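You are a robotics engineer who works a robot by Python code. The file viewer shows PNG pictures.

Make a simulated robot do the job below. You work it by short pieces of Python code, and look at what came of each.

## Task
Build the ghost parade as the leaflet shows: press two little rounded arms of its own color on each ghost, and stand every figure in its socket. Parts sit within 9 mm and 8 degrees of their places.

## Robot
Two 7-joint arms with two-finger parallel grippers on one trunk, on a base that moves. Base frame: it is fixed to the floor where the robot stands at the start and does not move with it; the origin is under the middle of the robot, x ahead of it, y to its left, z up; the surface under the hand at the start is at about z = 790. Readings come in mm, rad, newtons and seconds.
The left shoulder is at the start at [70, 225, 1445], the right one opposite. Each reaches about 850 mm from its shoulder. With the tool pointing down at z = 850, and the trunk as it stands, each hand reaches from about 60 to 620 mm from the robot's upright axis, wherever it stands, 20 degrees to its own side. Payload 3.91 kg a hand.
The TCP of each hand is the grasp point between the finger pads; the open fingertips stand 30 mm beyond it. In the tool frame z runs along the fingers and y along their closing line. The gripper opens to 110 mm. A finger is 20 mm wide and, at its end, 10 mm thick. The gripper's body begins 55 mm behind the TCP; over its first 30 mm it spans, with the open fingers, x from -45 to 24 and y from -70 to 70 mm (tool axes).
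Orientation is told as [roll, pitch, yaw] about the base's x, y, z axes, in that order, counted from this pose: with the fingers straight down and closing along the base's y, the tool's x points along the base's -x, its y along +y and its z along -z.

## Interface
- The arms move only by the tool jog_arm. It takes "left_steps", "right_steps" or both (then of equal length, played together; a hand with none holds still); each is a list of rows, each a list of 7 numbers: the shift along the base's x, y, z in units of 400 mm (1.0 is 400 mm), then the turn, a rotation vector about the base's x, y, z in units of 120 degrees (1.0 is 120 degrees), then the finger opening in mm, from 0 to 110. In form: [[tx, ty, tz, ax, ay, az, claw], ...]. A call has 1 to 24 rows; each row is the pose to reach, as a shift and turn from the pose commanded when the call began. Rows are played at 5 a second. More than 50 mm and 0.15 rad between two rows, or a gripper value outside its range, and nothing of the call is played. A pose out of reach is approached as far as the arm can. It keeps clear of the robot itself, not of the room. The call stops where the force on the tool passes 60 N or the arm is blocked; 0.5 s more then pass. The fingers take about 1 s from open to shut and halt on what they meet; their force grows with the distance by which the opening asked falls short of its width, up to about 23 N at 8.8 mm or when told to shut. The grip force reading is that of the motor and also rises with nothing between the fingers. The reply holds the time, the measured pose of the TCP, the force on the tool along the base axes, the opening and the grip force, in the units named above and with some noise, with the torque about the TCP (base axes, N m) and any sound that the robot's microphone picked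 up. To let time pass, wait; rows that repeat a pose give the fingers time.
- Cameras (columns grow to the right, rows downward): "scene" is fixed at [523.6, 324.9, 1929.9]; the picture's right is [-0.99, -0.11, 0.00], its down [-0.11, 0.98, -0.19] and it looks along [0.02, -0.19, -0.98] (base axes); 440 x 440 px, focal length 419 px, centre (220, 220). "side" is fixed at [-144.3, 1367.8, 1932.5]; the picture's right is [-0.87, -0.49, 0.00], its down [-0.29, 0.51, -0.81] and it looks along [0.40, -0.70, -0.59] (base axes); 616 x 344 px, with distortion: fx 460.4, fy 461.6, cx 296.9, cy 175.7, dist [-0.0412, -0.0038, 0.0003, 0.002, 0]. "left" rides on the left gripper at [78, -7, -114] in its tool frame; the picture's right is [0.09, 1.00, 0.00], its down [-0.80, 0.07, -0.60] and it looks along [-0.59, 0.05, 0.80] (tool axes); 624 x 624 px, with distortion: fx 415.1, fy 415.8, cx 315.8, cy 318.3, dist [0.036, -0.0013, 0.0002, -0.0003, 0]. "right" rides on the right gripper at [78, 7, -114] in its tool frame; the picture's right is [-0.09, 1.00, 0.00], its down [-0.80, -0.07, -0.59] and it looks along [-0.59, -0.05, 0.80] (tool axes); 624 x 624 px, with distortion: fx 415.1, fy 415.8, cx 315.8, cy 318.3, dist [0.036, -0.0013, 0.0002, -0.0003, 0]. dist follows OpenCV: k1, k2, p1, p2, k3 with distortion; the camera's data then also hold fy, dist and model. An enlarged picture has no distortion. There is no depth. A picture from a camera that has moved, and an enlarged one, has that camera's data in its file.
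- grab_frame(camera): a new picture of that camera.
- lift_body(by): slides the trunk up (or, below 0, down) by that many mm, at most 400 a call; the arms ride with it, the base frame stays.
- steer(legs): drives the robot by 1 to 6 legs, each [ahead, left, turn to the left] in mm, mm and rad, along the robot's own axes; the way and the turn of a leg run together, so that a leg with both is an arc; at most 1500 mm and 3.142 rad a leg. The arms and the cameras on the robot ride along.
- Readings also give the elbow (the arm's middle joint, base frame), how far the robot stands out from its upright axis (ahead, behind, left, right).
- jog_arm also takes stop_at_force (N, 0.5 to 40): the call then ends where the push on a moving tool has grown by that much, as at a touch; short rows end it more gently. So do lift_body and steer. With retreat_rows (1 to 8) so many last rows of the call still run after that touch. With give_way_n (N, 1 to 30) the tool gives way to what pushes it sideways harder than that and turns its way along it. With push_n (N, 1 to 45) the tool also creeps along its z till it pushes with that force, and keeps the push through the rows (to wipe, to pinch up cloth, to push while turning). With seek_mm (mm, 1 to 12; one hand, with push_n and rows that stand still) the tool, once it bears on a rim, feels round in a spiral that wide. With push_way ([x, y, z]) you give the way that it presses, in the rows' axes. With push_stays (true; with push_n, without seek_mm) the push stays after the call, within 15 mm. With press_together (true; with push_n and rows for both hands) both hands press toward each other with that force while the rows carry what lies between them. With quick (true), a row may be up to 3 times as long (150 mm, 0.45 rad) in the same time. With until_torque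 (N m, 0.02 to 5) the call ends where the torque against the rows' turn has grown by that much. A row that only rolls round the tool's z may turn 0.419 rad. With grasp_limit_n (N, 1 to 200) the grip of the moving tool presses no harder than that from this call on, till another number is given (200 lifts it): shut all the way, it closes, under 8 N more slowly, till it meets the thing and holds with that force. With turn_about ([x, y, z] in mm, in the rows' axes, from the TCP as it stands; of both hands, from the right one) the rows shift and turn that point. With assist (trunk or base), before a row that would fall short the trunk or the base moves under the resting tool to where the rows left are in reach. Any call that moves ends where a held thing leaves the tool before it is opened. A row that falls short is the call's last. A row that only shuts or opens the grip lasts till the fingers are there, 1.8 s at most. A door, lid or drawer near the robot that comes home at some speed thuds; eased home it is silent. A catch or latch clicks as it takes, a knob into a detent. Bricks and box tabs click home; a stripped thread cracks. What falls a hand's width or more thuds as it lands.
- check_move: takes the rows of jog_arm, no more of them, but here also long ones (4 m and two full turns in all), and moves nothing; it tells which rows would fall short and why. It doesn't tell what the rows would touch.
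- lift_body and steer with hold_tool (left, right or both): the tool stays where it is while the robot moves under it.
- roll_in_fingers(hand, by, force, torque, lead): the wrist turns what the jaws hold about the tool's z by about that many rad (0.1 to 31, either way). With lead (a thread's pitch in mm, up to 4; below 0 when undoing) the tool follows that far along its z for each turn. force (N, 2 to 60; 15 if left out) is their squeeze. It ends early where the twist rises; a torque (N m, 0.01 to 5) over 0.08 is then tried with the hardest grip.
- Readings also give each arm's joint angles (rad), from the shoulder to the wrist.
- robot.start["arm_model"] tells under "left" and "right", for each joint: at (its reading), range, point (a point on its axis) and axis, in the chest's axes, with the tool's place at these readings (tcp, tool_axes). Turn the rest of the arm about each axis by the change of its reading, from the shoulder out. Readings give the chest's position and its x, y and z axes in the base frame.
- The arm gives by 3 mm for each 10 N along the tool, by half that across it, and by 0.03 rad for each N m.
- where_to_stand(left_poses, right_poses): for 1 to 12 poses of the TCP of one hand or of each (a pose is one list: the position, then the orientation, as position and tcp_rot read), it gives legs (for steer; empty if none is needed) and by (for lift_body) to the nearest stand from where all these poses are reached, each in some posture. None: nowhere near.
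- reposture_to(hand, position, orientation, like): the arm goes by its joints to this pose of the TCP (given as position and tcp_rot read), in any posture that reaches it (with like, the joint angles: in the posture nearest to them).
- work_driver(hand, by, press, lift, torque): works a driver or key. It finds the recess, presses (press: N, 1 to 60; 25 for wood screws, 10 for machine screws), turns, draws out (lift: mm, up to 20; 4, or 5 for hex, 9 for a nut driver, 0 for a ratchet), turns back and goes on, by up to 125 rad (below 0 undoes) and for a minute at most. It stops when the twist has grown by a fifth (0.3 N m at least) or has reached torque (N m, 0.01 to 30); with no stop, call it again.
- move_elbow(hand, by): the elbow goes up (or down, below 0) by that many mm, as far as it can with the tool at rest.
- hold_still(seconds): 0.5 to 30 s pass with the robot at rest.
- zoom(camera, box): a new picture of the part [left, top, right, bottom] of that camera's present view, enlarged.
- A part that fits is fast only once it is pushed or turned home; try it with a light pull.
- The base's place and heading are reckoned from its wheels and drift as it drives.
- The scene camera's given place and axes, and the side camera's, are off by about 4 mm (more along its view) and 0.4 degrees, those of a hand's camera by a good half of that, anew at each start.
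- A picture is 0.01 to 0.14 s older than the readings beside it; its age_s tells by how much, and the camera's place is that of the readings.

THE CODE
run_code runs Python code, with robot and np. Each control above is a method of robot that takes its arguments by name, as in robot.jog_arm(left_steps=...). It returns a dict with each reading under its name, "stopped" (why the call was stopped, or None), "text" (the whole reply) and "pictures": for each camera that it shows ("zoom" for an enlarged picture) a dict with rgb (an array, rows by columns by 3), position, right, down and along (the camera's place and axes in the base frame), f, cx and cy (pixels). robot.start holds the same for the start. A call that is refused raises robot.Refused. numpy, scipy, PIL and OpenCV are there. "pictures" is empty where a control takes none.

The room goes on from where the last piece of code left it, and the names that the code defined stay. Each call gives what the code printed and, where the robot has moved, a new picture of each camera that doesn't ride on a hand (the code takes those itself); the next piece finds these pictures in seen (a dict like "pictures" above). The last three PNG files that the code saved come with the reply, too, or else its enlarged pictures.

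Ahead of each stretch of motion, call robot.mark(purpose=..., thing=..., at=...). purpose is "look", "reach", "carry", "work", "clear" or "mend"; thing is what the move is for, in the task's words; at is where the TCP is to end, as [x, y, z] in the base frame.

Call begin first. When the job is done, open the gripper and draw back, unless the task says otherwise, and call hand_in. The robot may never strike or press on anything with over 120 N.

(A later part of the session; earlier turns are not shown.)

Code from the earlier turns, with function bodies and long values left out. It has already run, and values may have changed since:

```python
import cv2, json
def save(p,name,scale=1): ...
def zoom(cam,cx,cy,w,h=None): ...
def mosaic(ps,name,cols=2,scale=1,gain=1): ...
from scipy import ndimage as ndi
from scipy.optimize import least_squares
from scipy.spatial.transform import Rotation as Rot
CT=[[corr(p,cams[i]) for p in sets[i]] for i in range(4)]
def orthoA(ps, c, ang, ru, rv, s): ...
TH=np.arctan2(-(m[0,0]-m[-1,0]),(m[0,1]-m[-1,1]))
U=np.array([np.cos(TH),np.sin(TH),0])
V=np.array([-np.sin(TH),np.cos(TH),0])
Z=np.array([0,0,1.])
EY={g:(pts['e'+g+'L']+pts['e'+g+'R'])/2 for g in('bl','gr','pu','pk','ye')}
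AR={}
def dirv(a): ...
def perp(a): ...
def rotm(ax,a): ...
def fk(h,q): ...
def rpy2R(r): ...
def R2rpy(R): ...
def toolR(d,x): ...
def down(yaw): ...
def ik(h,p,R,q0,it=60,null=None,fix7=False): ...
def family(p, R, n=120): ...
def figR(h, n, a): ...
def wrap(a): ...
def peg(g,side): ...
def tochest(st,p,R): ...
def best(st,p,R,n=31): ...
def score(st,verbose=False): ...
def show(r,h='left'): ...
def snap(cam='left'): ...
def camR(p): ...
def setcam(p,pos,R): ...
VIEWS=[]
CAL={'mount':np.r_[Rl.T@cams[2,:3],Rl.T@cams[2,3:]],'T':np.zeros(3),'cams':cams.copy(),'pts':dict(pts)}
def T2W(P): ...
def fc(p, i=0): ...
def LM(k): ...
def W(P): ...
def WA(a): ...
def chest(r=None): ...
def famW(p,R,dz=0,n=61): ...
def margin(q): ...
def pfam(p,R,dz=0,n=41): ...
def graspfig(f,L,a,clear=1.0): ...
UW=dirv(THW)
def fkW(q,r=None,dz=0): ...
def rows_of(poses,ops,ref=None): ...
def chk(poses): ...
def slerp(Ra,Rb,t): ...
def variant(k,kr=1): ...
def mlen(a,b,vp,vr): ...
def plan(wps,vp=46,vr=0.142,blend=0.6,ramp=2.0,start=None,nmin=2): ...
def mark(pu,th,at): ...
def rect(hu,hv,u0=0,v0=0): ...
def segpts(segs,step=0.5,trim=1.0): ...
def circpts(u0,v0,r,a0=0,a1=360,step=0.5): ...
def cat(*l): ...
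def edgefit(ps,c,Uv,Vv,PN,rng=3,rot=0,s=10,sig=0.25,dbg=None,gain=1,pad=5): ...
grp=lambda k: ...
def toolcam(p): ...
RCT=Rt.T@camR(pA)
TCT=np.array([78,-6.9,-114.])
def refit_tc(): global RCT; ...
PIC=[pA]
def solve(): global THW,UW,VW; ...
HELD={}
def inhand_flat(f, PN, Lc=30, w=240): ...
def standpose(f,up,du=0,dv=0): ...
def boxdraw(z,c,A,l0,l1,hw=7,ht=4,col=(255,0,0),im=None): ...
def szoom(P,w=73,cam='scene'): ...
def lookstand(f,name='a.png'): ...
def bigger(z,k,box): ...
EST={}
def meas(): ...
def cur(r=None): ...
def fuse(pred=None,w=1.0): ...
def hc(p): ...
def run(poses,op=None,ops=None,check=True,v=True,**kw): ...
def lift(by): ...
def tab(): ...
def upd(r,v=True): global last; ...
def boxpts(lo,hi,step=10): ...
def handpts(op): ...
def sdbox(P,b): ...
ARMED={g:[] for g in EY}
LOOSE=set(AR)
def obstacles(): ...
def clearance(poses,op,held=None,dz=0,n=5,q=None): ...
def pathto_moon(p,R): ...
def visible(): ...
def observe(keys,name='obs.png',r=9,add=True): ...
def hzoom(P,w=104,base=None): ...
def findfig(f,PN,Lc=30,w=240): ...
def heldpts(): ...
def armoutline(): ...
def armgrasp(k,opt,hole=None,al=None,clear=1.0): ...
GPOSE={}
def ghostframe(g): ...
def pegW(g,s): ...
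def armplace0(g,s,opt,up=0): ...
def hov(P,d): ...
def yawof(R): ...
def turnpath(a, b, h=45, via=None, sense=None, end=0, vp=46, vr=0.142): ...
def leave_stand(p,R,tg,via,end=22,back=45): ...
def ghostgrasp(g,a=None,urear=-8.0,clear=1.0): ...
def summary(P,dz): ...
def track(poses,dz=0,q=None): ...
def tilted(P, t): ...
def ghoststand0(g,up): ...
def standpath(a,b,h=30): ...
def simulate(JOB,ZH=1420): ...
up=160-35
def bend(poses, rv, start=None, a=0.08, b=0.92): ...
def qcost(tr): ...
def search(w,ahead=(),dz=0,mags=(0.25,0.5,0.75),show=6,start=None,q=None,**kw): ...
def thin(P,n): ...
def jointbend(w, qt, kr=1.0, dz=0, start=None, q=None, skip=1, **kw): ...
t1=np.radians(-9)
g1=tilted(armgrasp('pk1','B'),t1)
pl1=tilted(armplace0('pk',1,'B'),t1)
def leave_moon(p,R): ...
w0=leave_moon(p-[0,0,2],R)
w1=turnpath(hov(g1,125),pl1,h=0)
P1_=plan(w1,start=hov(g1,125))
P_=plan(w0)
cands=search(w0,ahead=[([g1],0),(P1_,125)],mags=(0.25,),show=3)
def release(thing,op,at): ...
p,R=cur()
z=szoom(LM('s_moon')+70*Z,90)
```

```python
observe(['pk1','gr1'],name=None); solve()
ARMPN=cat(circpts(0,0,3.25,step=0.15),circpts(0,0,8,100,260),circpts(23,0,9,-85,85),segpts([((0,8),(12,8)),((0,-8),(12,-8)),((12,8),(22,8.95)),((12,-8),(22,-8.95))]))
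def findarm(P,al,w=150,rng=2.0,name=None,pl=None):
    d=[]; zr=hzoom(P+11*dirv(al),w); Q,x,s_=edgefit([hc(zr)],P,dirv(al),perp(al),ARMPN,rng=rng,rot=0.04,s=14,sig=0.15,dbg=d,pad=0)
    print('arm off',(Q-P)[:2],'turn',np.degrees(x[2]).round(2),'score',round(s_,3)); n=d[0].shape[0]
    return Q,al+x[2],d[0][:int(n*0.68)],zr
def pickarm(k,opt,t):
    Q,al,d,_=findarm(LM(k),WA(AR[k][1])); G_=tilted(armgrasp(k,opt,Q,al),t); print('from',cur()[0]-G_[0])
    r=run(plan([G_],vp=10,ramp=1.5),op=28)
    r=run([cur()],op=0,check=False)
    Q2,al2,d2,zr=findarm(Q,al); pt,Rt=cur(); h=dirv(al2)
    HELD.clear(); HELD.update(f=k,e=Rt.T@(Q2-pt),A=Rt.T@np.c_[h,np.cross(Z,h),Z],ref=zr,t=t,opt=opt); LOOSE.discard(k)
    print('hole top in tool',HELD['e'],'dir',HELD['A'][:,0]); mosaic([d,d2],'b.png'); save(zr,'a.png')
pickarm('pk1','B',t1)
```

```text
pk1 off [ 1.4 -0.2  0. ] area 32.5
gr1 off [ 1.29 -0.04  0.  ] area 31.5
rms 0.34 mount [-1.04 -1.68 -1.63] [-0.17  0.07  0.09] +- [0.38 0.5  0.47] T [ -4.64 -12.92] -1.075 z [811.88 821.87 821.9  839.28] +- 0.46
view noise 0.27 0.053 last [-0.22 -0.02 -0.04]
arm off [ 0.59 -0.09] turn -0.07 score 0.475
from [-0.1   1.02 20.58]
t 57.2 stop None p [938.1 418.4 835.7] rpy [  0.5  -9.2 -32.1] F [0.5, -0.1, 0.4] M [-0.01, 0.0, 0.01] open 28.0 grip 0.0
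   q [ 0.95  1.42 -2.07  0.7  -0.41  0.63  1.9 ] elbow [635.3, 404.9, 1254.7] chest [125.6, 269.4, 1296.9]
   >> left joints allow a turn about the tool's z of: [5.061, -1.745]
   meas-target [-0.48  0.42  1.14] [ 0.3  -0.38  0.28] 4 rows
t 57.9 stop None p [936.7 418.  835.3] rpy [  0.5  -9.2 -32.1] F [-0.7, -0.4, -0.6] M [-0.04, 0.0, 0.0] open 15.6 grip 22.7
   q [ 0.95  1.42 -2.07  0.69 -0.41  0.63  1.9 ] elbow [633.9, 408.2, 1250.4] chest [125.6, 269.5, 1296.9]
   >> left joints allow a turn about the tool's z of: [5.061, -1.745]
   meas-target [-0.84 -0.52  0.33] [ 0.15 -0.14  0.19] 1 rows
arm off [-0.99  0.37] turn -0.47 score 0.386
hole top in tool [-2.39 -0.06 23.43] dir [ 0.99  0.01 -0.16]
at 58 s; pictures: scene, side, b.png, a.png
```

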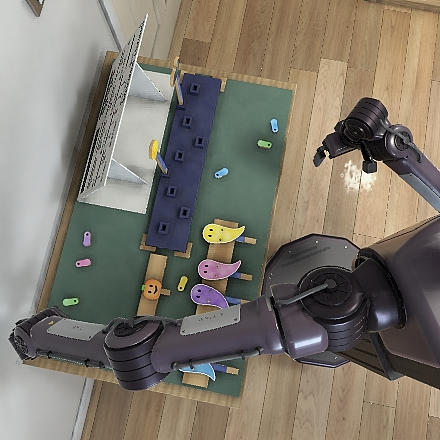

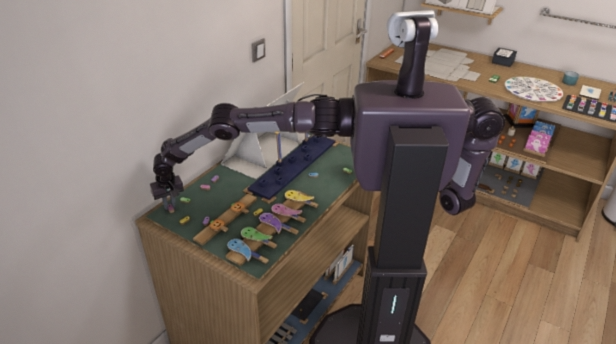

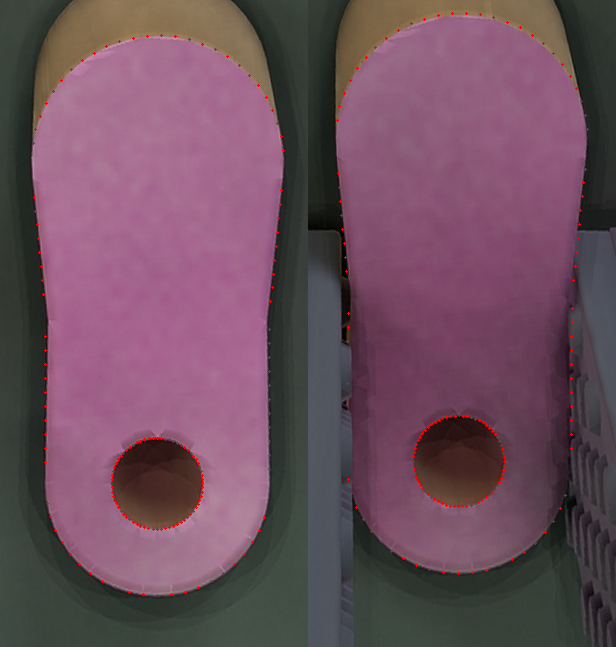

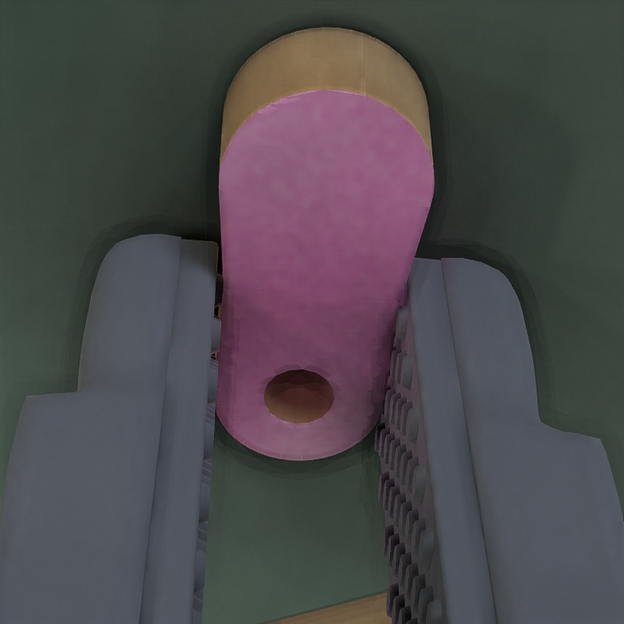

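```python
def ghosttemplate(g,ps):
    s=10; c=EY[g]-35*U; im=orthoA(ps,c,TH,60,42,s); hsv=cv2.cvtColor(cv2.GaussianBlur(im,(0,0),1.2),cv2.COLOR_RGB2HSV).astype(float)
    ref=hsv[int((60-10)*s),int(42*s)]; f=im.astype(float); f=ndi.gaussian_filter(f,(1.2,1.2,0)); ch=(f[...,0]+f[...,2])/2-f[...,1]
    m=ch>26; L,_=ndi.label(m); m=ndi.binary_fill_holes(L==L[int((60-10)*s),int(42*s)])
    ct=max(cv2.findContours(m.astype(np.uint8),cv2.RETR_EXTERNAL,cv2.CHAIN_APPROX_NONE)[0],key=len)[:,0].astype(float)
    P=np.c_[60-(ct[:,1]+0.5)/s-35,42-(ct[:,0]+0.5)/s]; P=ndi.gaussian_filter1d(P,6,axis=0,mode='wrap'); T=np.gradient(P,axis=0); N=np.c_[-T[:,1],T[:,0]]; N/=np.linalg.norm(N,axis=1)[:,None]
    return P[::6],N[::6]
GP,GN=ghosttemplate('pk',CT[2])
def ell(v0):
    a=np.linspace(0,2*np.pi,70,endpoint=False); N=np.c_[np.cos(a)/4.5,np.sin(a)/3.0]; return np.c_[4.5*np.cos(a),v0+3.0*np.sin(a)],N/np.linalg.norm(N,axis=1)[:,None]
def GPN(g,umin=-200):
    m=np.array([1,-1 if g in('bl','pu') else 1]); P,N=cat((GP*m,GN*m),ell(7.92),ell(-7.92)); k=P[:,0]>umin; return P[k],N[k]
d=[]
for g in EY:
    print(g,edgefit(CT[0],EY[g],U,V,GPN(g),rng=1,rot=0.02,s=6,sig=0.3,dbg=d,pad=0)[1]*[1,1,57.3])
mosaic([x[380:] for x in d],'a.png',cols=5,scale=0.8)
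def armplace(g,s,up):
    P,al=pegW(g,s); h=dirv(al); R=np.c_[h,np.cross(Z,h),Z]@HELD['A'].T
    return P+Z*(10+up)-R@HELD['e'],R
def heldarm(): return HELD['e']+boxpts([-8,-8,-10],[32,8,0],4)@HELD['A'].T
p,R=cur(); tgt=armplace('pk',1,0)
w1=turnpath((p+[0,0,125],R),tgt,h=0,end=14)[1:]; P1_=plan(w1,start=(p+[0,0,125],R)); clearance(P1_,16,heldarm(),dz=125); chk([hov(x,-125) for x in P1_+[tgt]])
```

```text
bl [-0.02  0.1   0.85]
gr [-0.05 -0.05 -0.84]
pu [-0.04  0.    0.05]
pk [-0.05 -0.06 -0.04]
ye [-0.03 -0.07 -0.57]
clear: [('held', 'pk_pegs', 5.9, 14), ('held', 'pu_pegs', 7.3, 14), ('fing', 'pk_pegs', 9.8, 14), ('held', 'pu', 13.9, 14), ('held', 'pk_stem', 13.9, 14)] | my ik err 0.0 q [ 0.91  1.46 -2.15  1.89 -0.24 -0.26  0.72] rows 15
every row is in reach
at 58 s; pictures: scene, side, a.png
```

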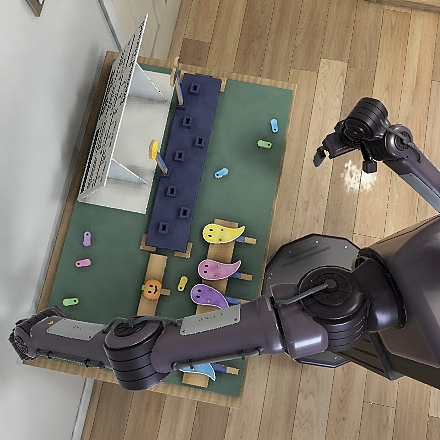

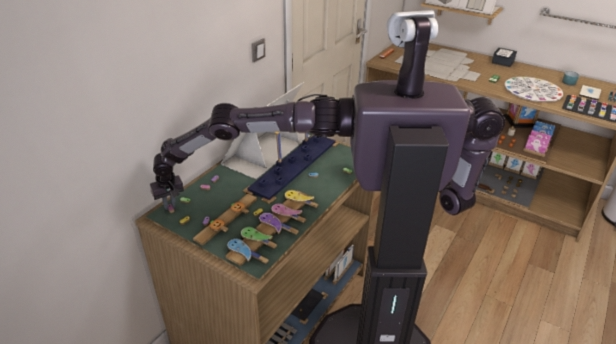

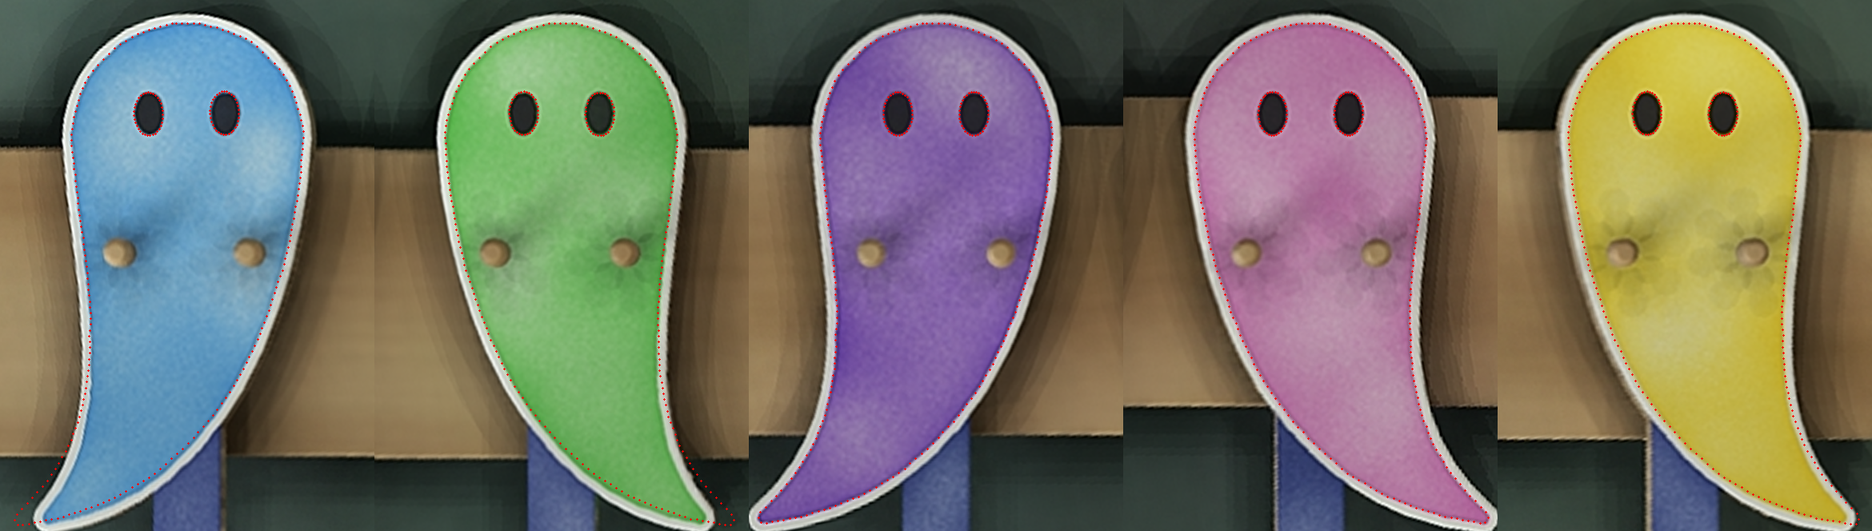

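```python
def ghosttemplate(g):
    s=10; c=EY[g]-35*U; im=orthoA(CT[0],c,TH,60,42,s); f=ndi.gaussian_filter(im.astype(float),(1.2,1.2,0))
    sat=(f.max(-1)-f.min(-1))/(f.max(-1)+1); i0,j0=int((60-35+15)*s),int(42*s); ref=np.median(sat[i0-40:i0+40,j0-40:j0+40])
    white=(sat<0.55*ref+0.02)&(f.max(-1)>120); L,_=ndi.label(~ndi.binary_closing(white,iterations=2)); m=ndi.binary_fill_holes(L==L[i0,j0])
    ct=max(cv2.findContours(m.astype(np.uint8),cv2.RETR_EXTERNAL,cv2.CHAIN_APPROX_NONE)[0],key=len)[:,0].astype(float)
    P=np.c_[60-(ct[:,1]+0.5)/s-35,42-(ct[:,0]+0.5)/s]; P=ndi.gaussian_filter1d(P,10,axis=0,mode='wrap'); T=np.gradient(P,axis=0); N=np.c_[-T[:,1],T[:,0]]; N/=np.linalg.norm(N,axis=1)[:,None]
    return P[::6],N[::6]
GT={g:ghosttemplate(g) for g in EY}
def GPN(g,umin=-200):
    P,N=cat(GT[g],ell(7.92),ell(-7.92)); k=P[:,0]>umin; return P[k],N[k]
d=[]
for g in EY: print(g,len(GT[g][0]),edgefit(CT[0],EY[g],U,V,GPN(g),rng=1,rot=0.02,s=6,sig=0.3,dbg=d,pad=0)[1]*[1,1,57.3])
mosaic([cv2.resize(x[380:],(420,660)) for x in d],'b.png',cols=5,scale=0.8)
mark('carry','pink arm',tgt[0])
lift(125)
w1=turnpath(cur(),tgt,h=0,end=14)[1:]; r=run(plan(w1))
save(PIC[0],'a.png',1.3); print(visible())
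```

```text
bl 405 [ 0.01 -0.01 -0.01]
gr 406 [0.01 0.02 0.02]
pu 413 [ 0.01 -0.01 -0.01]
pk 413 [-0.02 -0.02  0.01]
ye 410 [ 0.02 -0.01 -0.06]
t 60.0 stop None p [937.1 418.3 960. ] rpy [  0.5  -9.1 -32.1] F [0.4, -0.1, -0.6] M [-0.02, -0.01, -0.02] open 15.6 grip 22.8
   q [ 0.97  1.43 -2.09  0.7  -0.41  0.63  1.9 ] elbow [634.0, 405.8, 1376.4] chest [126.6, 269.8, 1420.2]
t 63.6 stop None p [543.9 259.4 871.2] rpy [  -0.1   -9.1 -120.9] F [-0.3, 0.0, 0.5] M [0.02, 0.0, 0.0] open 15.6 grip 23.3
   q [ 0.85  1.48 -2.09  1.91 -0.25 -0.26  0.71] elbow [632.3, 421.9, 1384.5] chest [124.2, 269.3, 1422.7]
   >> left joints allow a turn about the tool's z of: [3.665, -2.269]
   meas-target [-1.61 -0.24  1.64] [0.14 0.25 0.04] 15 rows
[('ye2', [528.0, 17.0]), ('epuL', [361.0, 45.0]), ('epuR', [374.0, 99.0]), ('epkL', [390.0, 229.0]), ('epkR', [399.0, 258.0]), ('eyeL', [441.0, 362.0])]
at 64 s; pictures: scene, side, b.png, a.png
```

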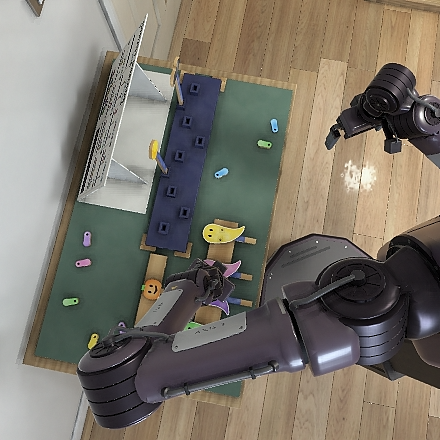

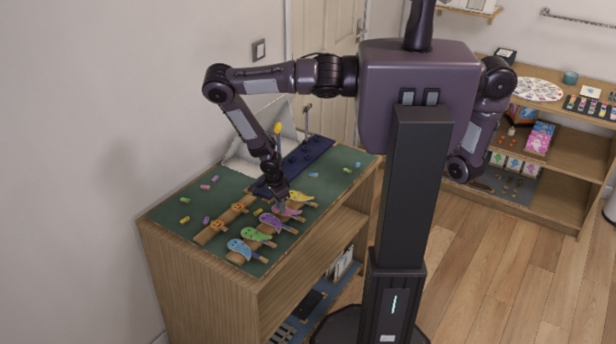

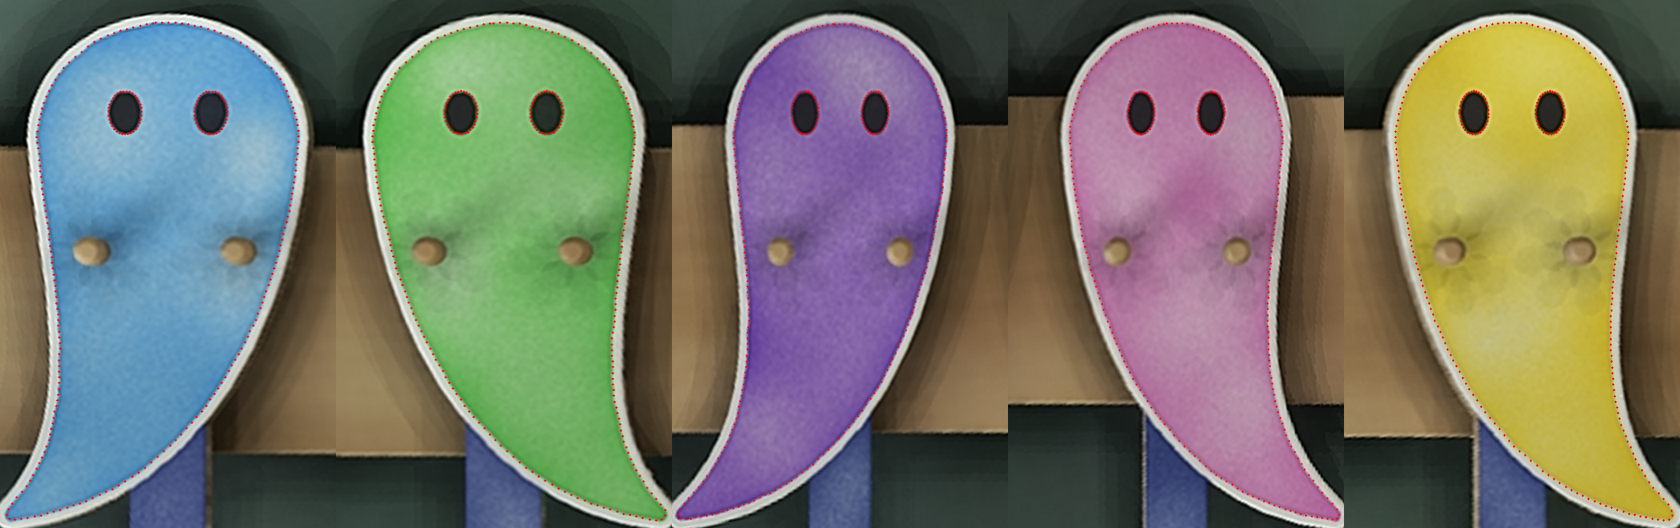

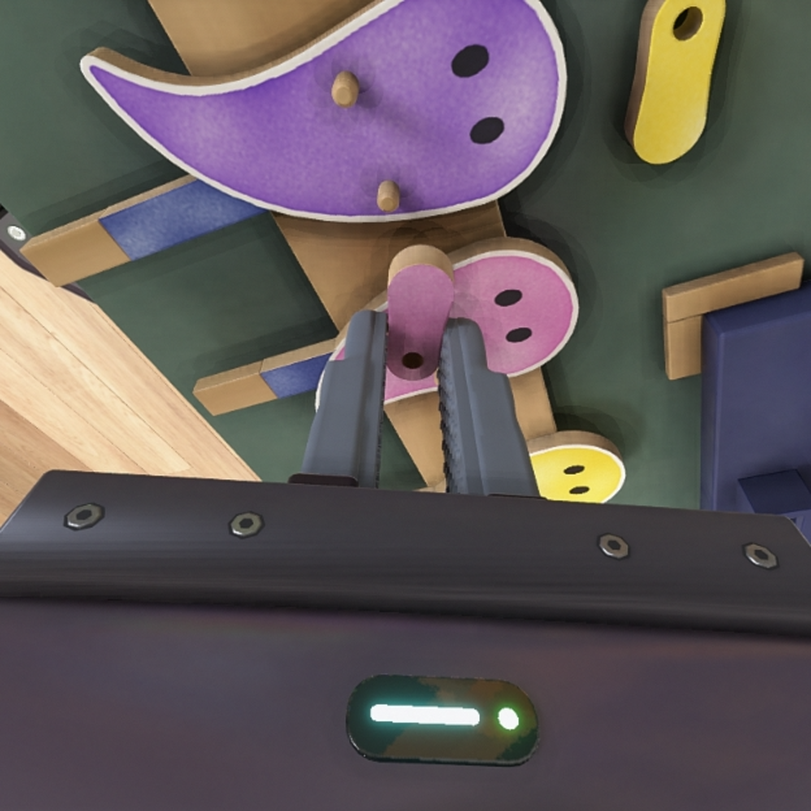

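```python
def localize(keys,add=True,name=None,resolve=False):
    n=len(VIEWS); observe(keys,name=name,add=True); ob=VIEWS[-1][2]
    if resolve: solve()
    if not add: VIEWS.pop()
    m=CAL['mount']; p0,R0_=cur(); D=np.array([d/np.linalg.norm(d) for k,d in ob]); X=np.array([LM(k) for k,d in ob])
    def rs(x):
        R=Rot.from_rotvec(x[3:]).as_matrix()@R0_; Rc=R@RCT; o=p0+x[:3]+R@TCT+Rc@m[:3]; d=D@(Rc@Rot.from_rotvec(m[3:]).as_matrix()).T
        return np.r_[np.cross(d,X-o).ravel()/0.1,x[:3]/0.6,x[3:]/0.0012]
    s=least_squares(rs,np.zeros(6),x_scale='jac'); EST.update(p=p0+s.x[:3],R=Rot.from_rotvec(s.x[3:]).as_matrix()@R0_)
    print('localize',s.x[:3],np.degrees(s.x[3:]),'rms',np.sqrt(np.mean(s.fun[:-6]**2)).round(2))
localize(['ye2','epuL','epuR','epkL','epkR','eyeL'],name='obs.png',resolve=True)
def recheck_arm():
    pt,Rt=cur(); P=pt+Rt@HELD['e']; A=Rt@HELD['A']; d=[]; zr=hzoom(P+11*A[:,0],150); z=hc(zr); out=[]
    rayd=(P-z['position']); rayd/=abs(rayd@A[:,2])
    for dz in(-2,-1,0,1,2):
        Q,x,s_=edgefit([z],P-dz*rayd,A[:,0],A[:,1],ARMPN,rng=0.6,rot=0.02,s=14,sig=0.15,dbg=d,pad=0); out.append((dz,x*[1,1,57.3],round(s_,4)))
    for o in out: print(o)
    return d[2],zr
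def overpeg(g,s):
    pt,Rt=cur(); A=Rt@HELD['A']; P=pt+Rt@HELD['e']-10*A[:,2]; Pg,al=pegW(g,s)
    print('hole bottom from peg foot',(P-Pg),'angle err',np.degrees(wrap(np.arctan2(A[1,0],A[0,0])-al)).round(2),'tilt',np.degrees(A[:2,2]).round(2)); return P-Pg
d,zr=recheck_arm(); overpeg('pk',1); mosaic([zr,HELD['ref']],'a.png')
P=LM('ye2'); al=WA(AR['ye2'][1]); z=hc(hzoom(P+11*dirv(al),220)); rayd=(P-z['position']); rayd/=abs(rayd[2])
for dz in(-2,-1,0,1,2): print(dz,edgefit([z],P-dz*rayd,dirv(al),perp(al),ARMPN,rng=0.6,rot=0.02,s=14,sig=0.15,pad=0)[1:])
```

```text
ye2 off [ 0.  -0.4  0. ] area 29.8
epuL off [ 0.15 -0.57  0.  ] area 43.1
epuR off [ 0.16 -0.52  0.  ] area 42.0
epkL off [ 0.2  -0.29  0.  ] area 43.3
epkR off [ 0.21 -0.2   0.  ] area 43.1
eyeL off [0.24 0.18 0.  ] area 42.5
rms 0.34 mount [-1.17 -1.99 -1.82] [-0.21  0.09  0.08] +- [0.28 0.39 0.43] T [ -4.65 -13.13] -1.051 z [811.94 821.92 821.96 839.35] +- 0.45
view noise 0.27 0.053 last [0.11 0.19 0.13]
localize [-0.4   0.15  0.55] [-0.01 -0.   -0.  ] rms 0.13
(-2, array([0.37, 0.09, 0.13]), np.float64(0.349))
(-1, array([0.37, 0.09, 0.23]), np.float64(0.3656))
(0, array([0.35, 0.1 , 0.43]), np.float64(0.3518))
(1, array([0.36, 0.13, 0.73]), np.float64(0.3283))
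(2, array([0.37, 0.13, 1.92]), np.float64(0.31))
hole bottom from peg foot [-1.42  0.27 15.65] angle err 0.0 tilt [ 0.17 -0.09]
-2 (array([ 0.17,  0.25, -0.  ]), np.float64(0.40620701513856805))
-1 (array([ 0.2 ,  0.24, -0.  ]), np.float64(0.45572865243426697))
0 (array([ 0.13,  0.23, -0.  ]), np.float64(0.4705015554102448))
1 (array([ 0.06,  0.23, -0.  ]), np.float64(0.4356535771810017))
2 (array([ 0.11,  0.22, -0.01]), np.float64(0.39229822414845095))
at 64 s; pictures: obs.png, a.png
```

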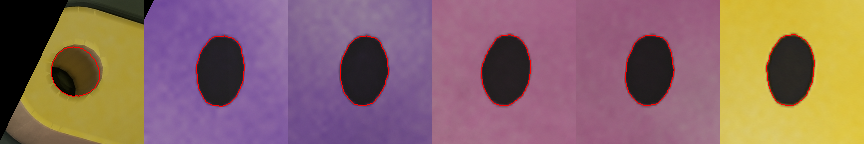

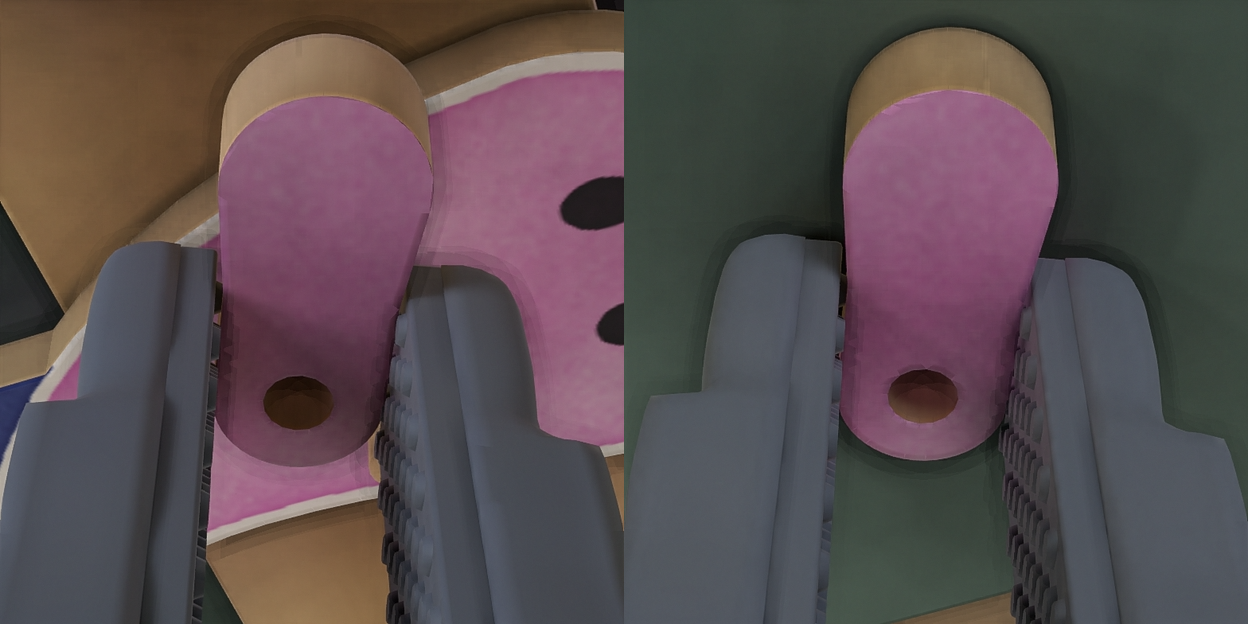

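```python
def refit_arm(wt=0.6):
    pt,Rt=cur(); P=pt+Rt@HELD['e']; A=Rt@HELD['A']; zr=hzoom(P+11*A[:,0],150); z=hc(zr)
    rayd=(P-z['position']); rayd/=abs(rayd@A[:,2]); dzs=np.array([-2.4,-1.6,-0.8,0,0.8,1.6]); sc=[]
    for dz in dzs: sc.append(edgefit([z],P-dz*rayd,A[:,0],A[:,1],ARMPN,rng=0.9,rot=0.02,s=14,sig=0.15,pad=0)[2])
    i=int(np.clip(np.argmax(sc),1,4)); c=np.polyfit(dzs[i-1:i+2],sc[i-1:i+2],2); dz=float(np.clip(-c[1]/2/c[0]+0.3,-2,2)) if c[0]<0 else 0.
    d=[]; Q,x,s_=edgefit([z],P-wt*dz*rayd,A[:,0],A[:,1],ARMPN,rng=0.9,rot=0.02,s=14,sig=0.15,pad=0,dbg=d)
    HELD.update(e=Rt.T@(Q-pt),A=Rt.T@A@rotm([0,0,1],x[2])); print('in hand: depth',round(dz,2),'shift',x*[1,1,57.3],'score',round(s_,3),'e',HELD['e']); return zr
refit_arm(); overpeg('pk',1)
mark('work','pink arm',armplace('pk',1,0)[0])
r=run([armplace('pk',1,z) for z in(12,10,8.5,7,5.5,4,2.5,1,-0.5,-2,-3.5)],stop_at_force=4); overpeg('pk',1)
localize(['epuL','epuR','epkL','epkR'],add=False); overpeg('pk',1)
save(hzoom(pegW('pk',1)[0],260),'a.png',1.5)
```

```text
in hand: depth -0.62 shift [0.35 0.1  0.27] score 0.36 e [-2.29 -0.13 23.79]
hole bottom from peg foot [-1.46  0.34 15.28] angle err 0.27 tilt [ 0.17 -0.09]
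t 66.3 stop stopped in row 11 (left hand): the force on the tool changed by as much as was asked; the commanded pose now lies on the row's line, as far along as the tool got p [545.5 259.1 855.3] rpy [   0.5   -9.3 -121.5] F [0.4, 0.6, 0.3] M [0.01, -0.02, 0.04] open 15.6 grip 22.7
   q [ 0.82  1.43 -2.1   1.85 -0.2  -0.26  0.7 ] elbow [630.6, 413.2, 1373.0] chest [124.4, 269.2, 1422.7]
   >> left joints allow a turn about the tool's z of: [3.665, -2.269]
   >> heard: snap
   >> stopped in row 11 (left hand): the force on the tool changed by as much as was asked; the commanded pose now lies on the row's line, as far along as the tool got
   meas-target [ 0.37 -0.06  3.37] [-0.3  -0.11 -0.23] 11 rows
hole bottom from peg foot [ 0.42 -0.23 -0.11] angle err -0.24 tilt [-0.11  0.31]
epuL off [-0.81  0.14  0.  ] area 43.2
epuR off [-0.82  0.19  0.  ] area 42.2
epkL off [ 0.38 -0.74  0.  ] area 43.5
epkR off [ 0.07 -0.74  0.  ] area 43.5
localize [ 0.1  -0.18 -1.12] [ 0.02  0.   -0.37] rms 2.36
hole bottom from peg foot [ 0.49 -0.38 -1.22] angle err -0.61 tilt [-0.11  0.29]
at 66 s; pictures: scene, side, a.png
```

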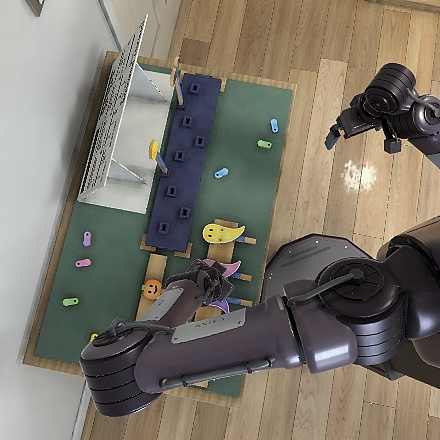

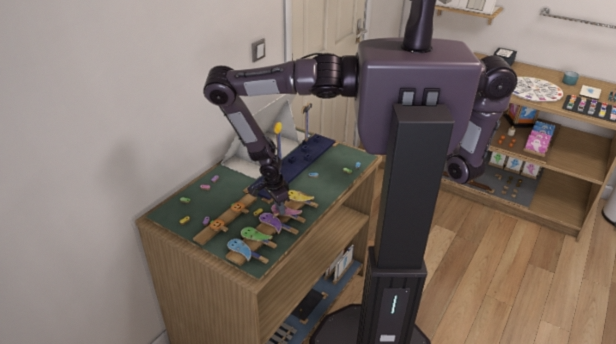

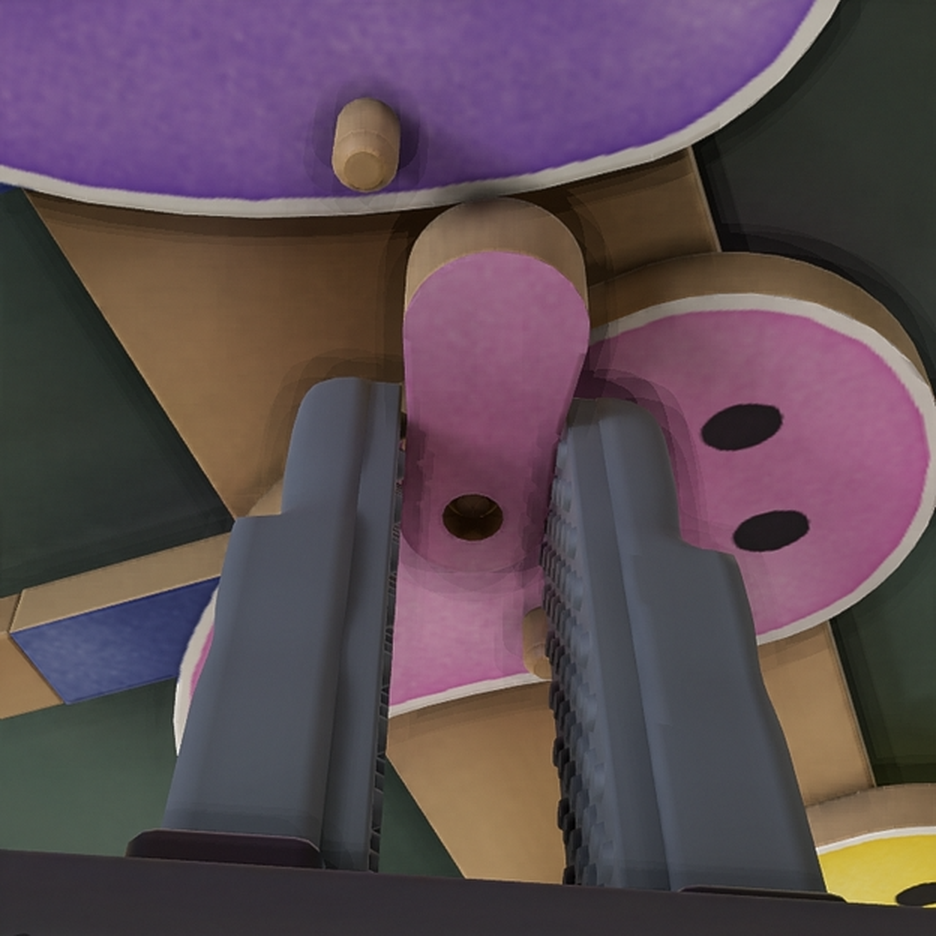

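```python
def findghost(g,umin=-200,w=330,rng=2.5,rot=0.04,store=True,dz=0):
    c,hd=ghostframe(g); d=[]; z=hc(hzoom(c-20*dirv(hd),w)); c=c+dz*Z
    Q,x,s_=edgefit([z],c,dirv(hd),perp(hd),GPN(g,umin),rng=rng,rot=rot,s=8,sig=0.2,dbg=d,pad=0)
    print('ghost',g,'off',(Q-c)[:2],'turn',np.degrees(x[2]).round(2),'score',round(s_,3))
    if store: GPOSE[g]=(Q-dz*Z,hd+x[2])
    n=d[0].shape[0]; return d[0][max(0,n//2-200):]
fuse(); localize(['epuL','epuR'],add=False)
d=findghost('pk'); refit_arm(0); overpeg('pk',1); z0=zoom('left',330,250,240)
p,R=cur(); r=run([(p+[0,0,z],R) for z in(1.5,3,3,3)],check=False); z1=zoom('left',330,250,240)
mosaic([z0,z1],'a.png'); save({'rgb':d},'b.png')
```

```text
epuL off [-0.81  0.13  0.  ] area 43.2
epuR off [-0.82  0.19  0.  ] area 42.1
localize [ 0.8  -0.13  0.09] [-0.   -0.01 -0.01] rms 0.15
ghost pk off [ 1.08 -0.98] turn -1.28 score 0.303
in hand: depth -0.12 shift [-0.01  0.01 -0.02] score 0.387 e [-2.29 -0.14 23.79]
hole bottom from peg foot [-0.24  0.02 -0.02] angle err 1.02 tilt [-0.12  0.31]
t 67.1 stop None p [546.5 259.9 858.4] rpy [   0.5   -9.2 -121.6] F [0.3, -0.3, -0.2] M [0.0, -0.01, -0.02] open 15.6 grip 22.6
   q [ 0.83  1.44 -2.09  1.86 -0.21 -0.26  0.7 ] elbow [632.6, 413.8, 1374.2] chest [124.4, 269.2, 1422.7]
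   >> left joints allow a turn about the tool's z of: [3.665, -2.269]
   meas-target [ 0.54 -0.27  0.24] [ 0.05 -0.04  0.05] 4 rows
at 67 s; pictures: scene, side, a.png, b.png
```

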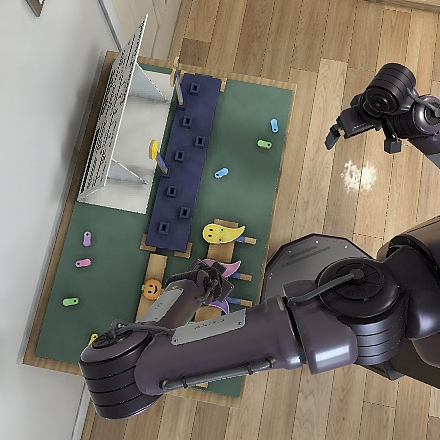

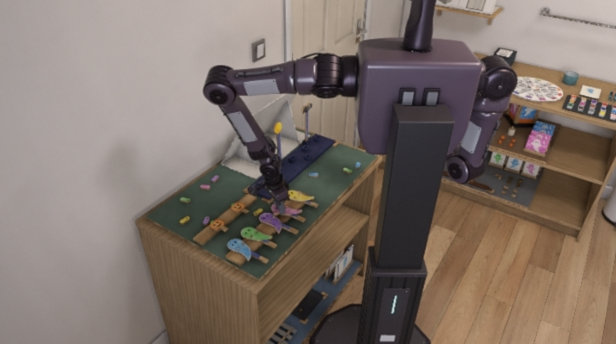

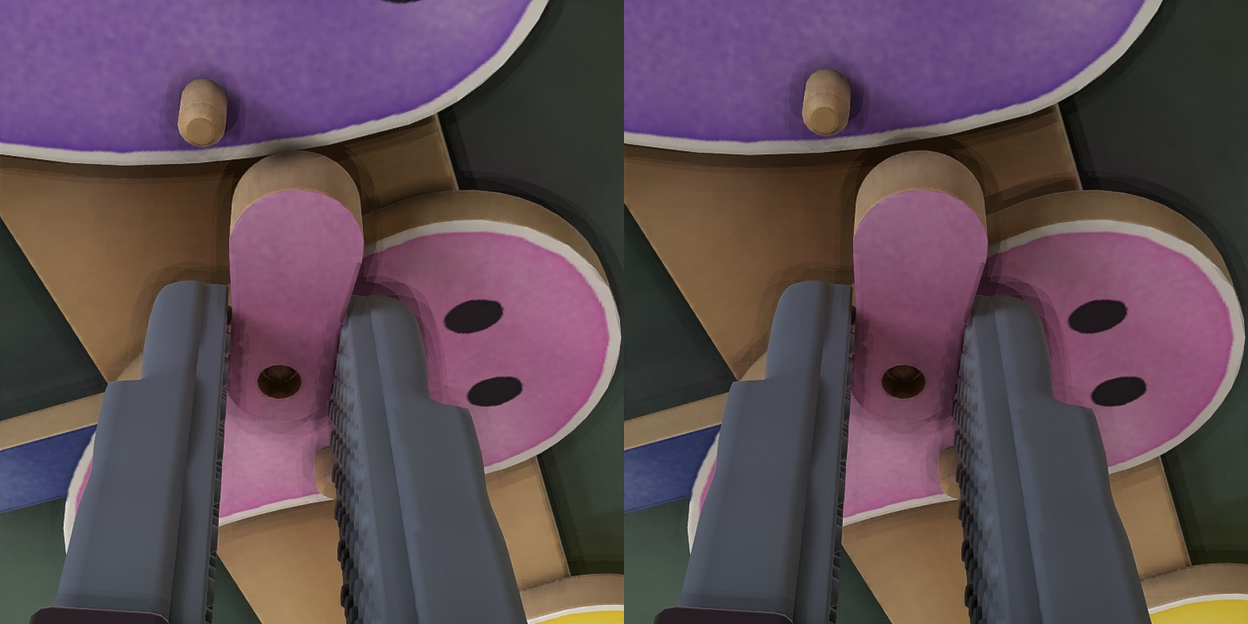

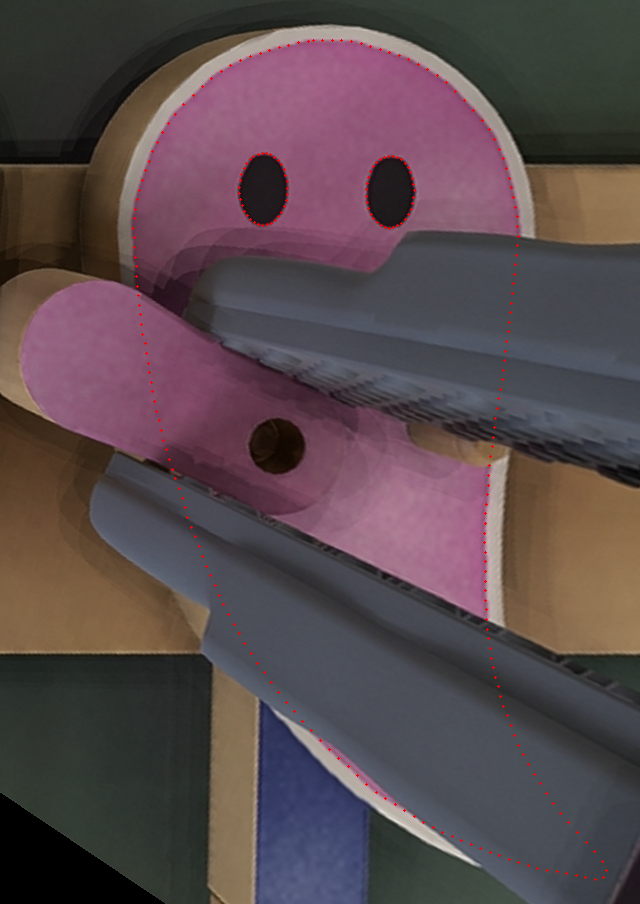

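```python
ARMANG=np.radians(25); ARMED['pk'].append(1)
p,R=cur(); p0=p-[0,0,3]
t2=np.radians(9); g2=tilted(armgrasp('pk2','A'),t2); pl2=tilted(armplace0('pk',-1,'A'),t2); gg=ghostgrasp('pk'); sp=ghoststand0('pk',10)
def trial(segs,q=None,op=30):
    # segs: (waypoints, trunk offset, start pose)
    allp=[]
    for w,dz,st in segs:
        P=plan(w,start=st); q=clearance(P,op,dz=dz,q=q,n=3); allp+=[hov(x,-dz) for x in thin(P,max(2,min(len(P),24//len(segs))))]
    chk(allp[:24])
for dip,back in((60,0),(60,60),(80,80)):
    print('dip',dip,'back',back)
    trial([(turnpath((p0,R),hov(g2,dip),h=10,end=22),0,(p0,R)),(turnpath(hov(g2,back),pl2,h=35 if back==0 else 5),back-dip,hov(g2,back)),(turnpath(pl2,gg,h=28),back-dip,pl2),(standpath(gg,sp),back-dip,gg)])
```

```text
dip 60 back 0
clear: [('fing', 'pk_arm1', 1.0, 0), ('fing', 'pk_pegs', 7.5, 0), ('fing', 'pk', 11.3, 0)] | my ik err 0.0 q [ 1.06  1.14 -1.96  0.74 -0.72  0.28 -0.36] rows 11
clear: [('fing', 'pk', 0.9, 13), ('fing', 'pk_stem', 2.5, 13), ('fing', 'pk2', 6.0, 0)] | my ik err 0.0 q [ 0.95  1.33 -1.84  1.93 -0.93 -0.36  1.92] rows 14
clear: [('fing', 'pk', -3.8, 10), ('fing', 'rail1', 1.8, 10), ('fing', 'pk_arm1', 6.3, 9)] | my ik err 0.0 q [ 0.87  1.45 -1.8   1.81 -0.74 -0.07  2.8 ] rows 11
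clear: [('fing', 'pk', 2.6, 0), ('fing', 'pk_stem', 6.8, 0), ('fing', 'pk_arm1', 7.2, 0)] | my ik err 130.7 q [ 1.06  1.14 -2.09  1.97 -0.49 -1.9   2.98] rows 14
every row is in reach
dip 60 back 60
clear: [('fing', 'pk_arm1', 1.0, 0), ('fing', 'pk_pegs', 7.5, 0), ('fing', 'pk', 11.3, 0)] | my ik err 0.0 q [ 1.06  1.14 -1.96  0.74 -0.72  0.28 -0.36] rows 11
clear: [('fing', 'pk', 0.9, 13), ('fing', 'pk_stem', 2.5, 13), ('fing', 'pk_arm1', 7.4, 13)] | my ik err 0.0 q [ 0.76  1.2  -1.76  1.74 -0.81 -0.37  1.84] rows 14
clear: [('fing', 'pk', -3.8, 10), ('fing', 'rail1', 1.8, 10), ('fing', 'pk_arm1', 6.3, 9)] | my ik err 0.0 q [ 0.63  1.3  -1.65  1.61 -0.66 -0.06  2.75] rows 11
clear: [('fing', 'pk', 2.6, 0), ('fing', 'pk_stem', 6.8, 0), ('fing', 'pk_arm1', 7.2, 0)] | my ik err 0.0 q [ 1.1   0.94 -2.37  1.78 -0.06 -1.84  2.82] rows 14
every row is in reach
dip 80 back 80
clear: [('fing', 'pk_arm1', 1.3, 0), ('fing', 'pk_pegs', 7.8, 0), ('fing', 'pk', 11.7, 0)] | my ik err 0.0 q [ 1.1   1.21 -1.9   0.81 -0.79  0.22 -0.41] rows 11
clear: [('fing', 'pk', 0.9, 14), ('fing', 'pk_stem', 2.5, 14), ('fing', 'pk_arm1', 7.4, 14)] | my ik err 0.0 q [ 0.78  1.2  -1.78  1.74 -0.8  -0.36  1.85] rows 15
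clear: [('fing', 'pk', -3.8, 10), ('fing', 'rail1', 1.8, 10), ('fing', 'pk_arm1', 6.3, 9)] | my ik err 0.0 q [ 0.64  1.29 -1.67  1.61 -0.65 -0.06  2.75] rows 11
clear: [('fing', 'pk', 2.6, 0), ('fing', 'pk_stem', 6.8, 0), ('fing', 'pk_arm1', 7.2, 0)] | my ik err 0.0 q [ 1.1   0.94 -2.37  1.78 -0.06 -1.84  2.82] rows 14
every row is in reach
at 67 s; pictures: scene, side
```

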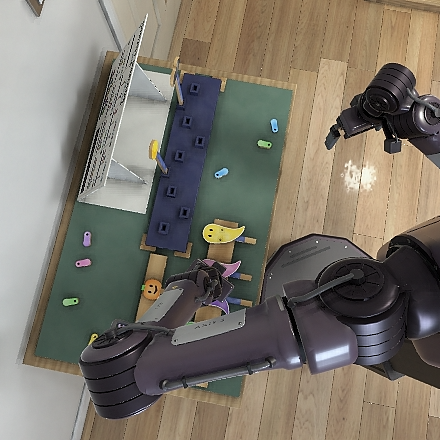

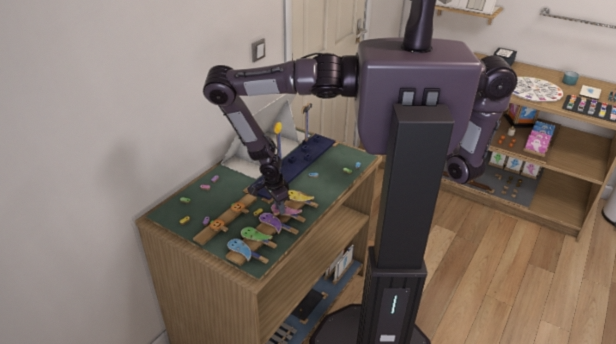

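```python
def arc(a,b,h1=40,h2=30,lead=14,end=0,sense=None,d1=Z,d2=Z,side=None,vp=46,vr=0.142,rv_b=None):
    # straight out by 'lead', one flowing bow, straight in to 'end' over b
    rv=Rot.from_matrix(b[1]@a[1].T).as_rotvec(); n=np.linalg.norm(rv)
    if sense is not None and rv[2]*sense<0: rv=rv*(1-2*np.pi/n)
    A=a[0]+lead*d1; D=b[0]+end*d2; Bp=A+h1*d1; Cp=D+h2*d2; w=[]
    for t in np.linspace(0,1,41)[1:]:
        p=(1-t)**3*A+3*t*(1-t)**2*Bp+3*t*t*(1-t)*Cp+t**3*D; s=3*t*t-2*t**3
        if side is not None: p=p+np.array(side,float)*np.sin(np.pi*s)
        R=Rot.from_rotvec(s*rv).as_matrix()@a[1]
        if rv_b is not None: R=Rot.from_rotvec(np.array(rv_b)*np.sin(np.pi*s)).as_matrix()@R
        w.append((p,R))
    w[-1]=(D,b[1])
    if lead>0: return [(A,a[1])]+plan(w,start=(A,a[1]),blend=0,vp=vp,vr=vr)
    return plan(w,start=a,blend=0,vp=vp,vr=vr)
p,R=cur()
P_=arc((p0,R),hov(g2,60),h1=40,h2=20,end=22); clearance(P_,28,n=7); clearance([hov(g2,22),g2],32,dz=-60,n=6,q=track(P_)[-1][0])
r=run([(p-[0,0,z],R) for z in(2,3.3)],check=False,v=False); print(r['left_contact_force'])
release('pink arm',28,p+[0,0,14]); HELD.clear()
mark('reach','pink arm',g2[0])
r=run(arc(cur(),hov(g2,60),h1=40,h2=20,end=22),ops=None)
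lift(-60)
save(PIC[0],'a.png',1.3); print(visible())
```

```text
clear: [('fing', 'pk_arm1', 6.6, 0), ('fing', 'pk_pegs', 12.5, 0), ('fing', 'pk', 15.9, 0), ('fing', 'pu', 16.8, 0), ('fing', 'pk_stem', 17.0, 0), ('hand', 'wall', 17.2, 11), ('fing', 'rail1', 23.7, 0)] | my ik err 0.0 q [ 1.07  1.14 -1.96  0.74 -0.72  0.28 -0.36] rows 12
clear: [('fing', 'table', 1.0, 1), ('fing', 'pk2', 7.5, 1), ('fing', 'pu1', 15.8, 1), ('hand', 'wall', 17.2, 0), ('fing', 'gr1', 56.5, 1), ('link', 'wall', 69.6, 0)] | my ik err 0.0 q [ 0.99  1.07 -1.97  0.63 -0.67  0.33 -0.33] rows 2
[0.4, 0.3, 1.5]
released 28.3 [-0.2, 0.4, -0.5] 68.6
t 71.6 stop None p [902.3 254.6 914.7] rpy [  -0.1    9.1 -164.2] F [-0.2, 0.4, 0.0] M [-0.03, 0.03, 0.03] open 28.3 grip 0.0
   q [ 1.07  1.18 -1.95  0.79 -0.73  0.25 -0.36] elbow [644.3, 335.0, 1350.2] chest [126.7, 268.3, 1421.7]
   >> left joints allow a turn about the tool's z of: [2.967, -6.283]
   meas-target [-1.46  0.33 -1.86] [ 0.06 -0.04  0.13] 12 rows
t 72.9 stop None p [902.4 252.9 855.9] rpy [  -0.1    9.1 -164.1] F [-0.4, 1.0, -0.1] M [-0.03, 0.02, 0.01] open 28.3 grip 0.1
   q [ 1.08  1.18 -1.95  0.8  -0.73  0.25 -0.36] elbow [645.2, 334.9, 1294.1] chest [124.6, 269.4, 1361.7]
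[('gr1', [73.0, 173.0]), ('pk2', [319.0, 247.0]), ('pu1', [471.0, 326.0])]
at 73 s; pictures: scene, side, a.png
```

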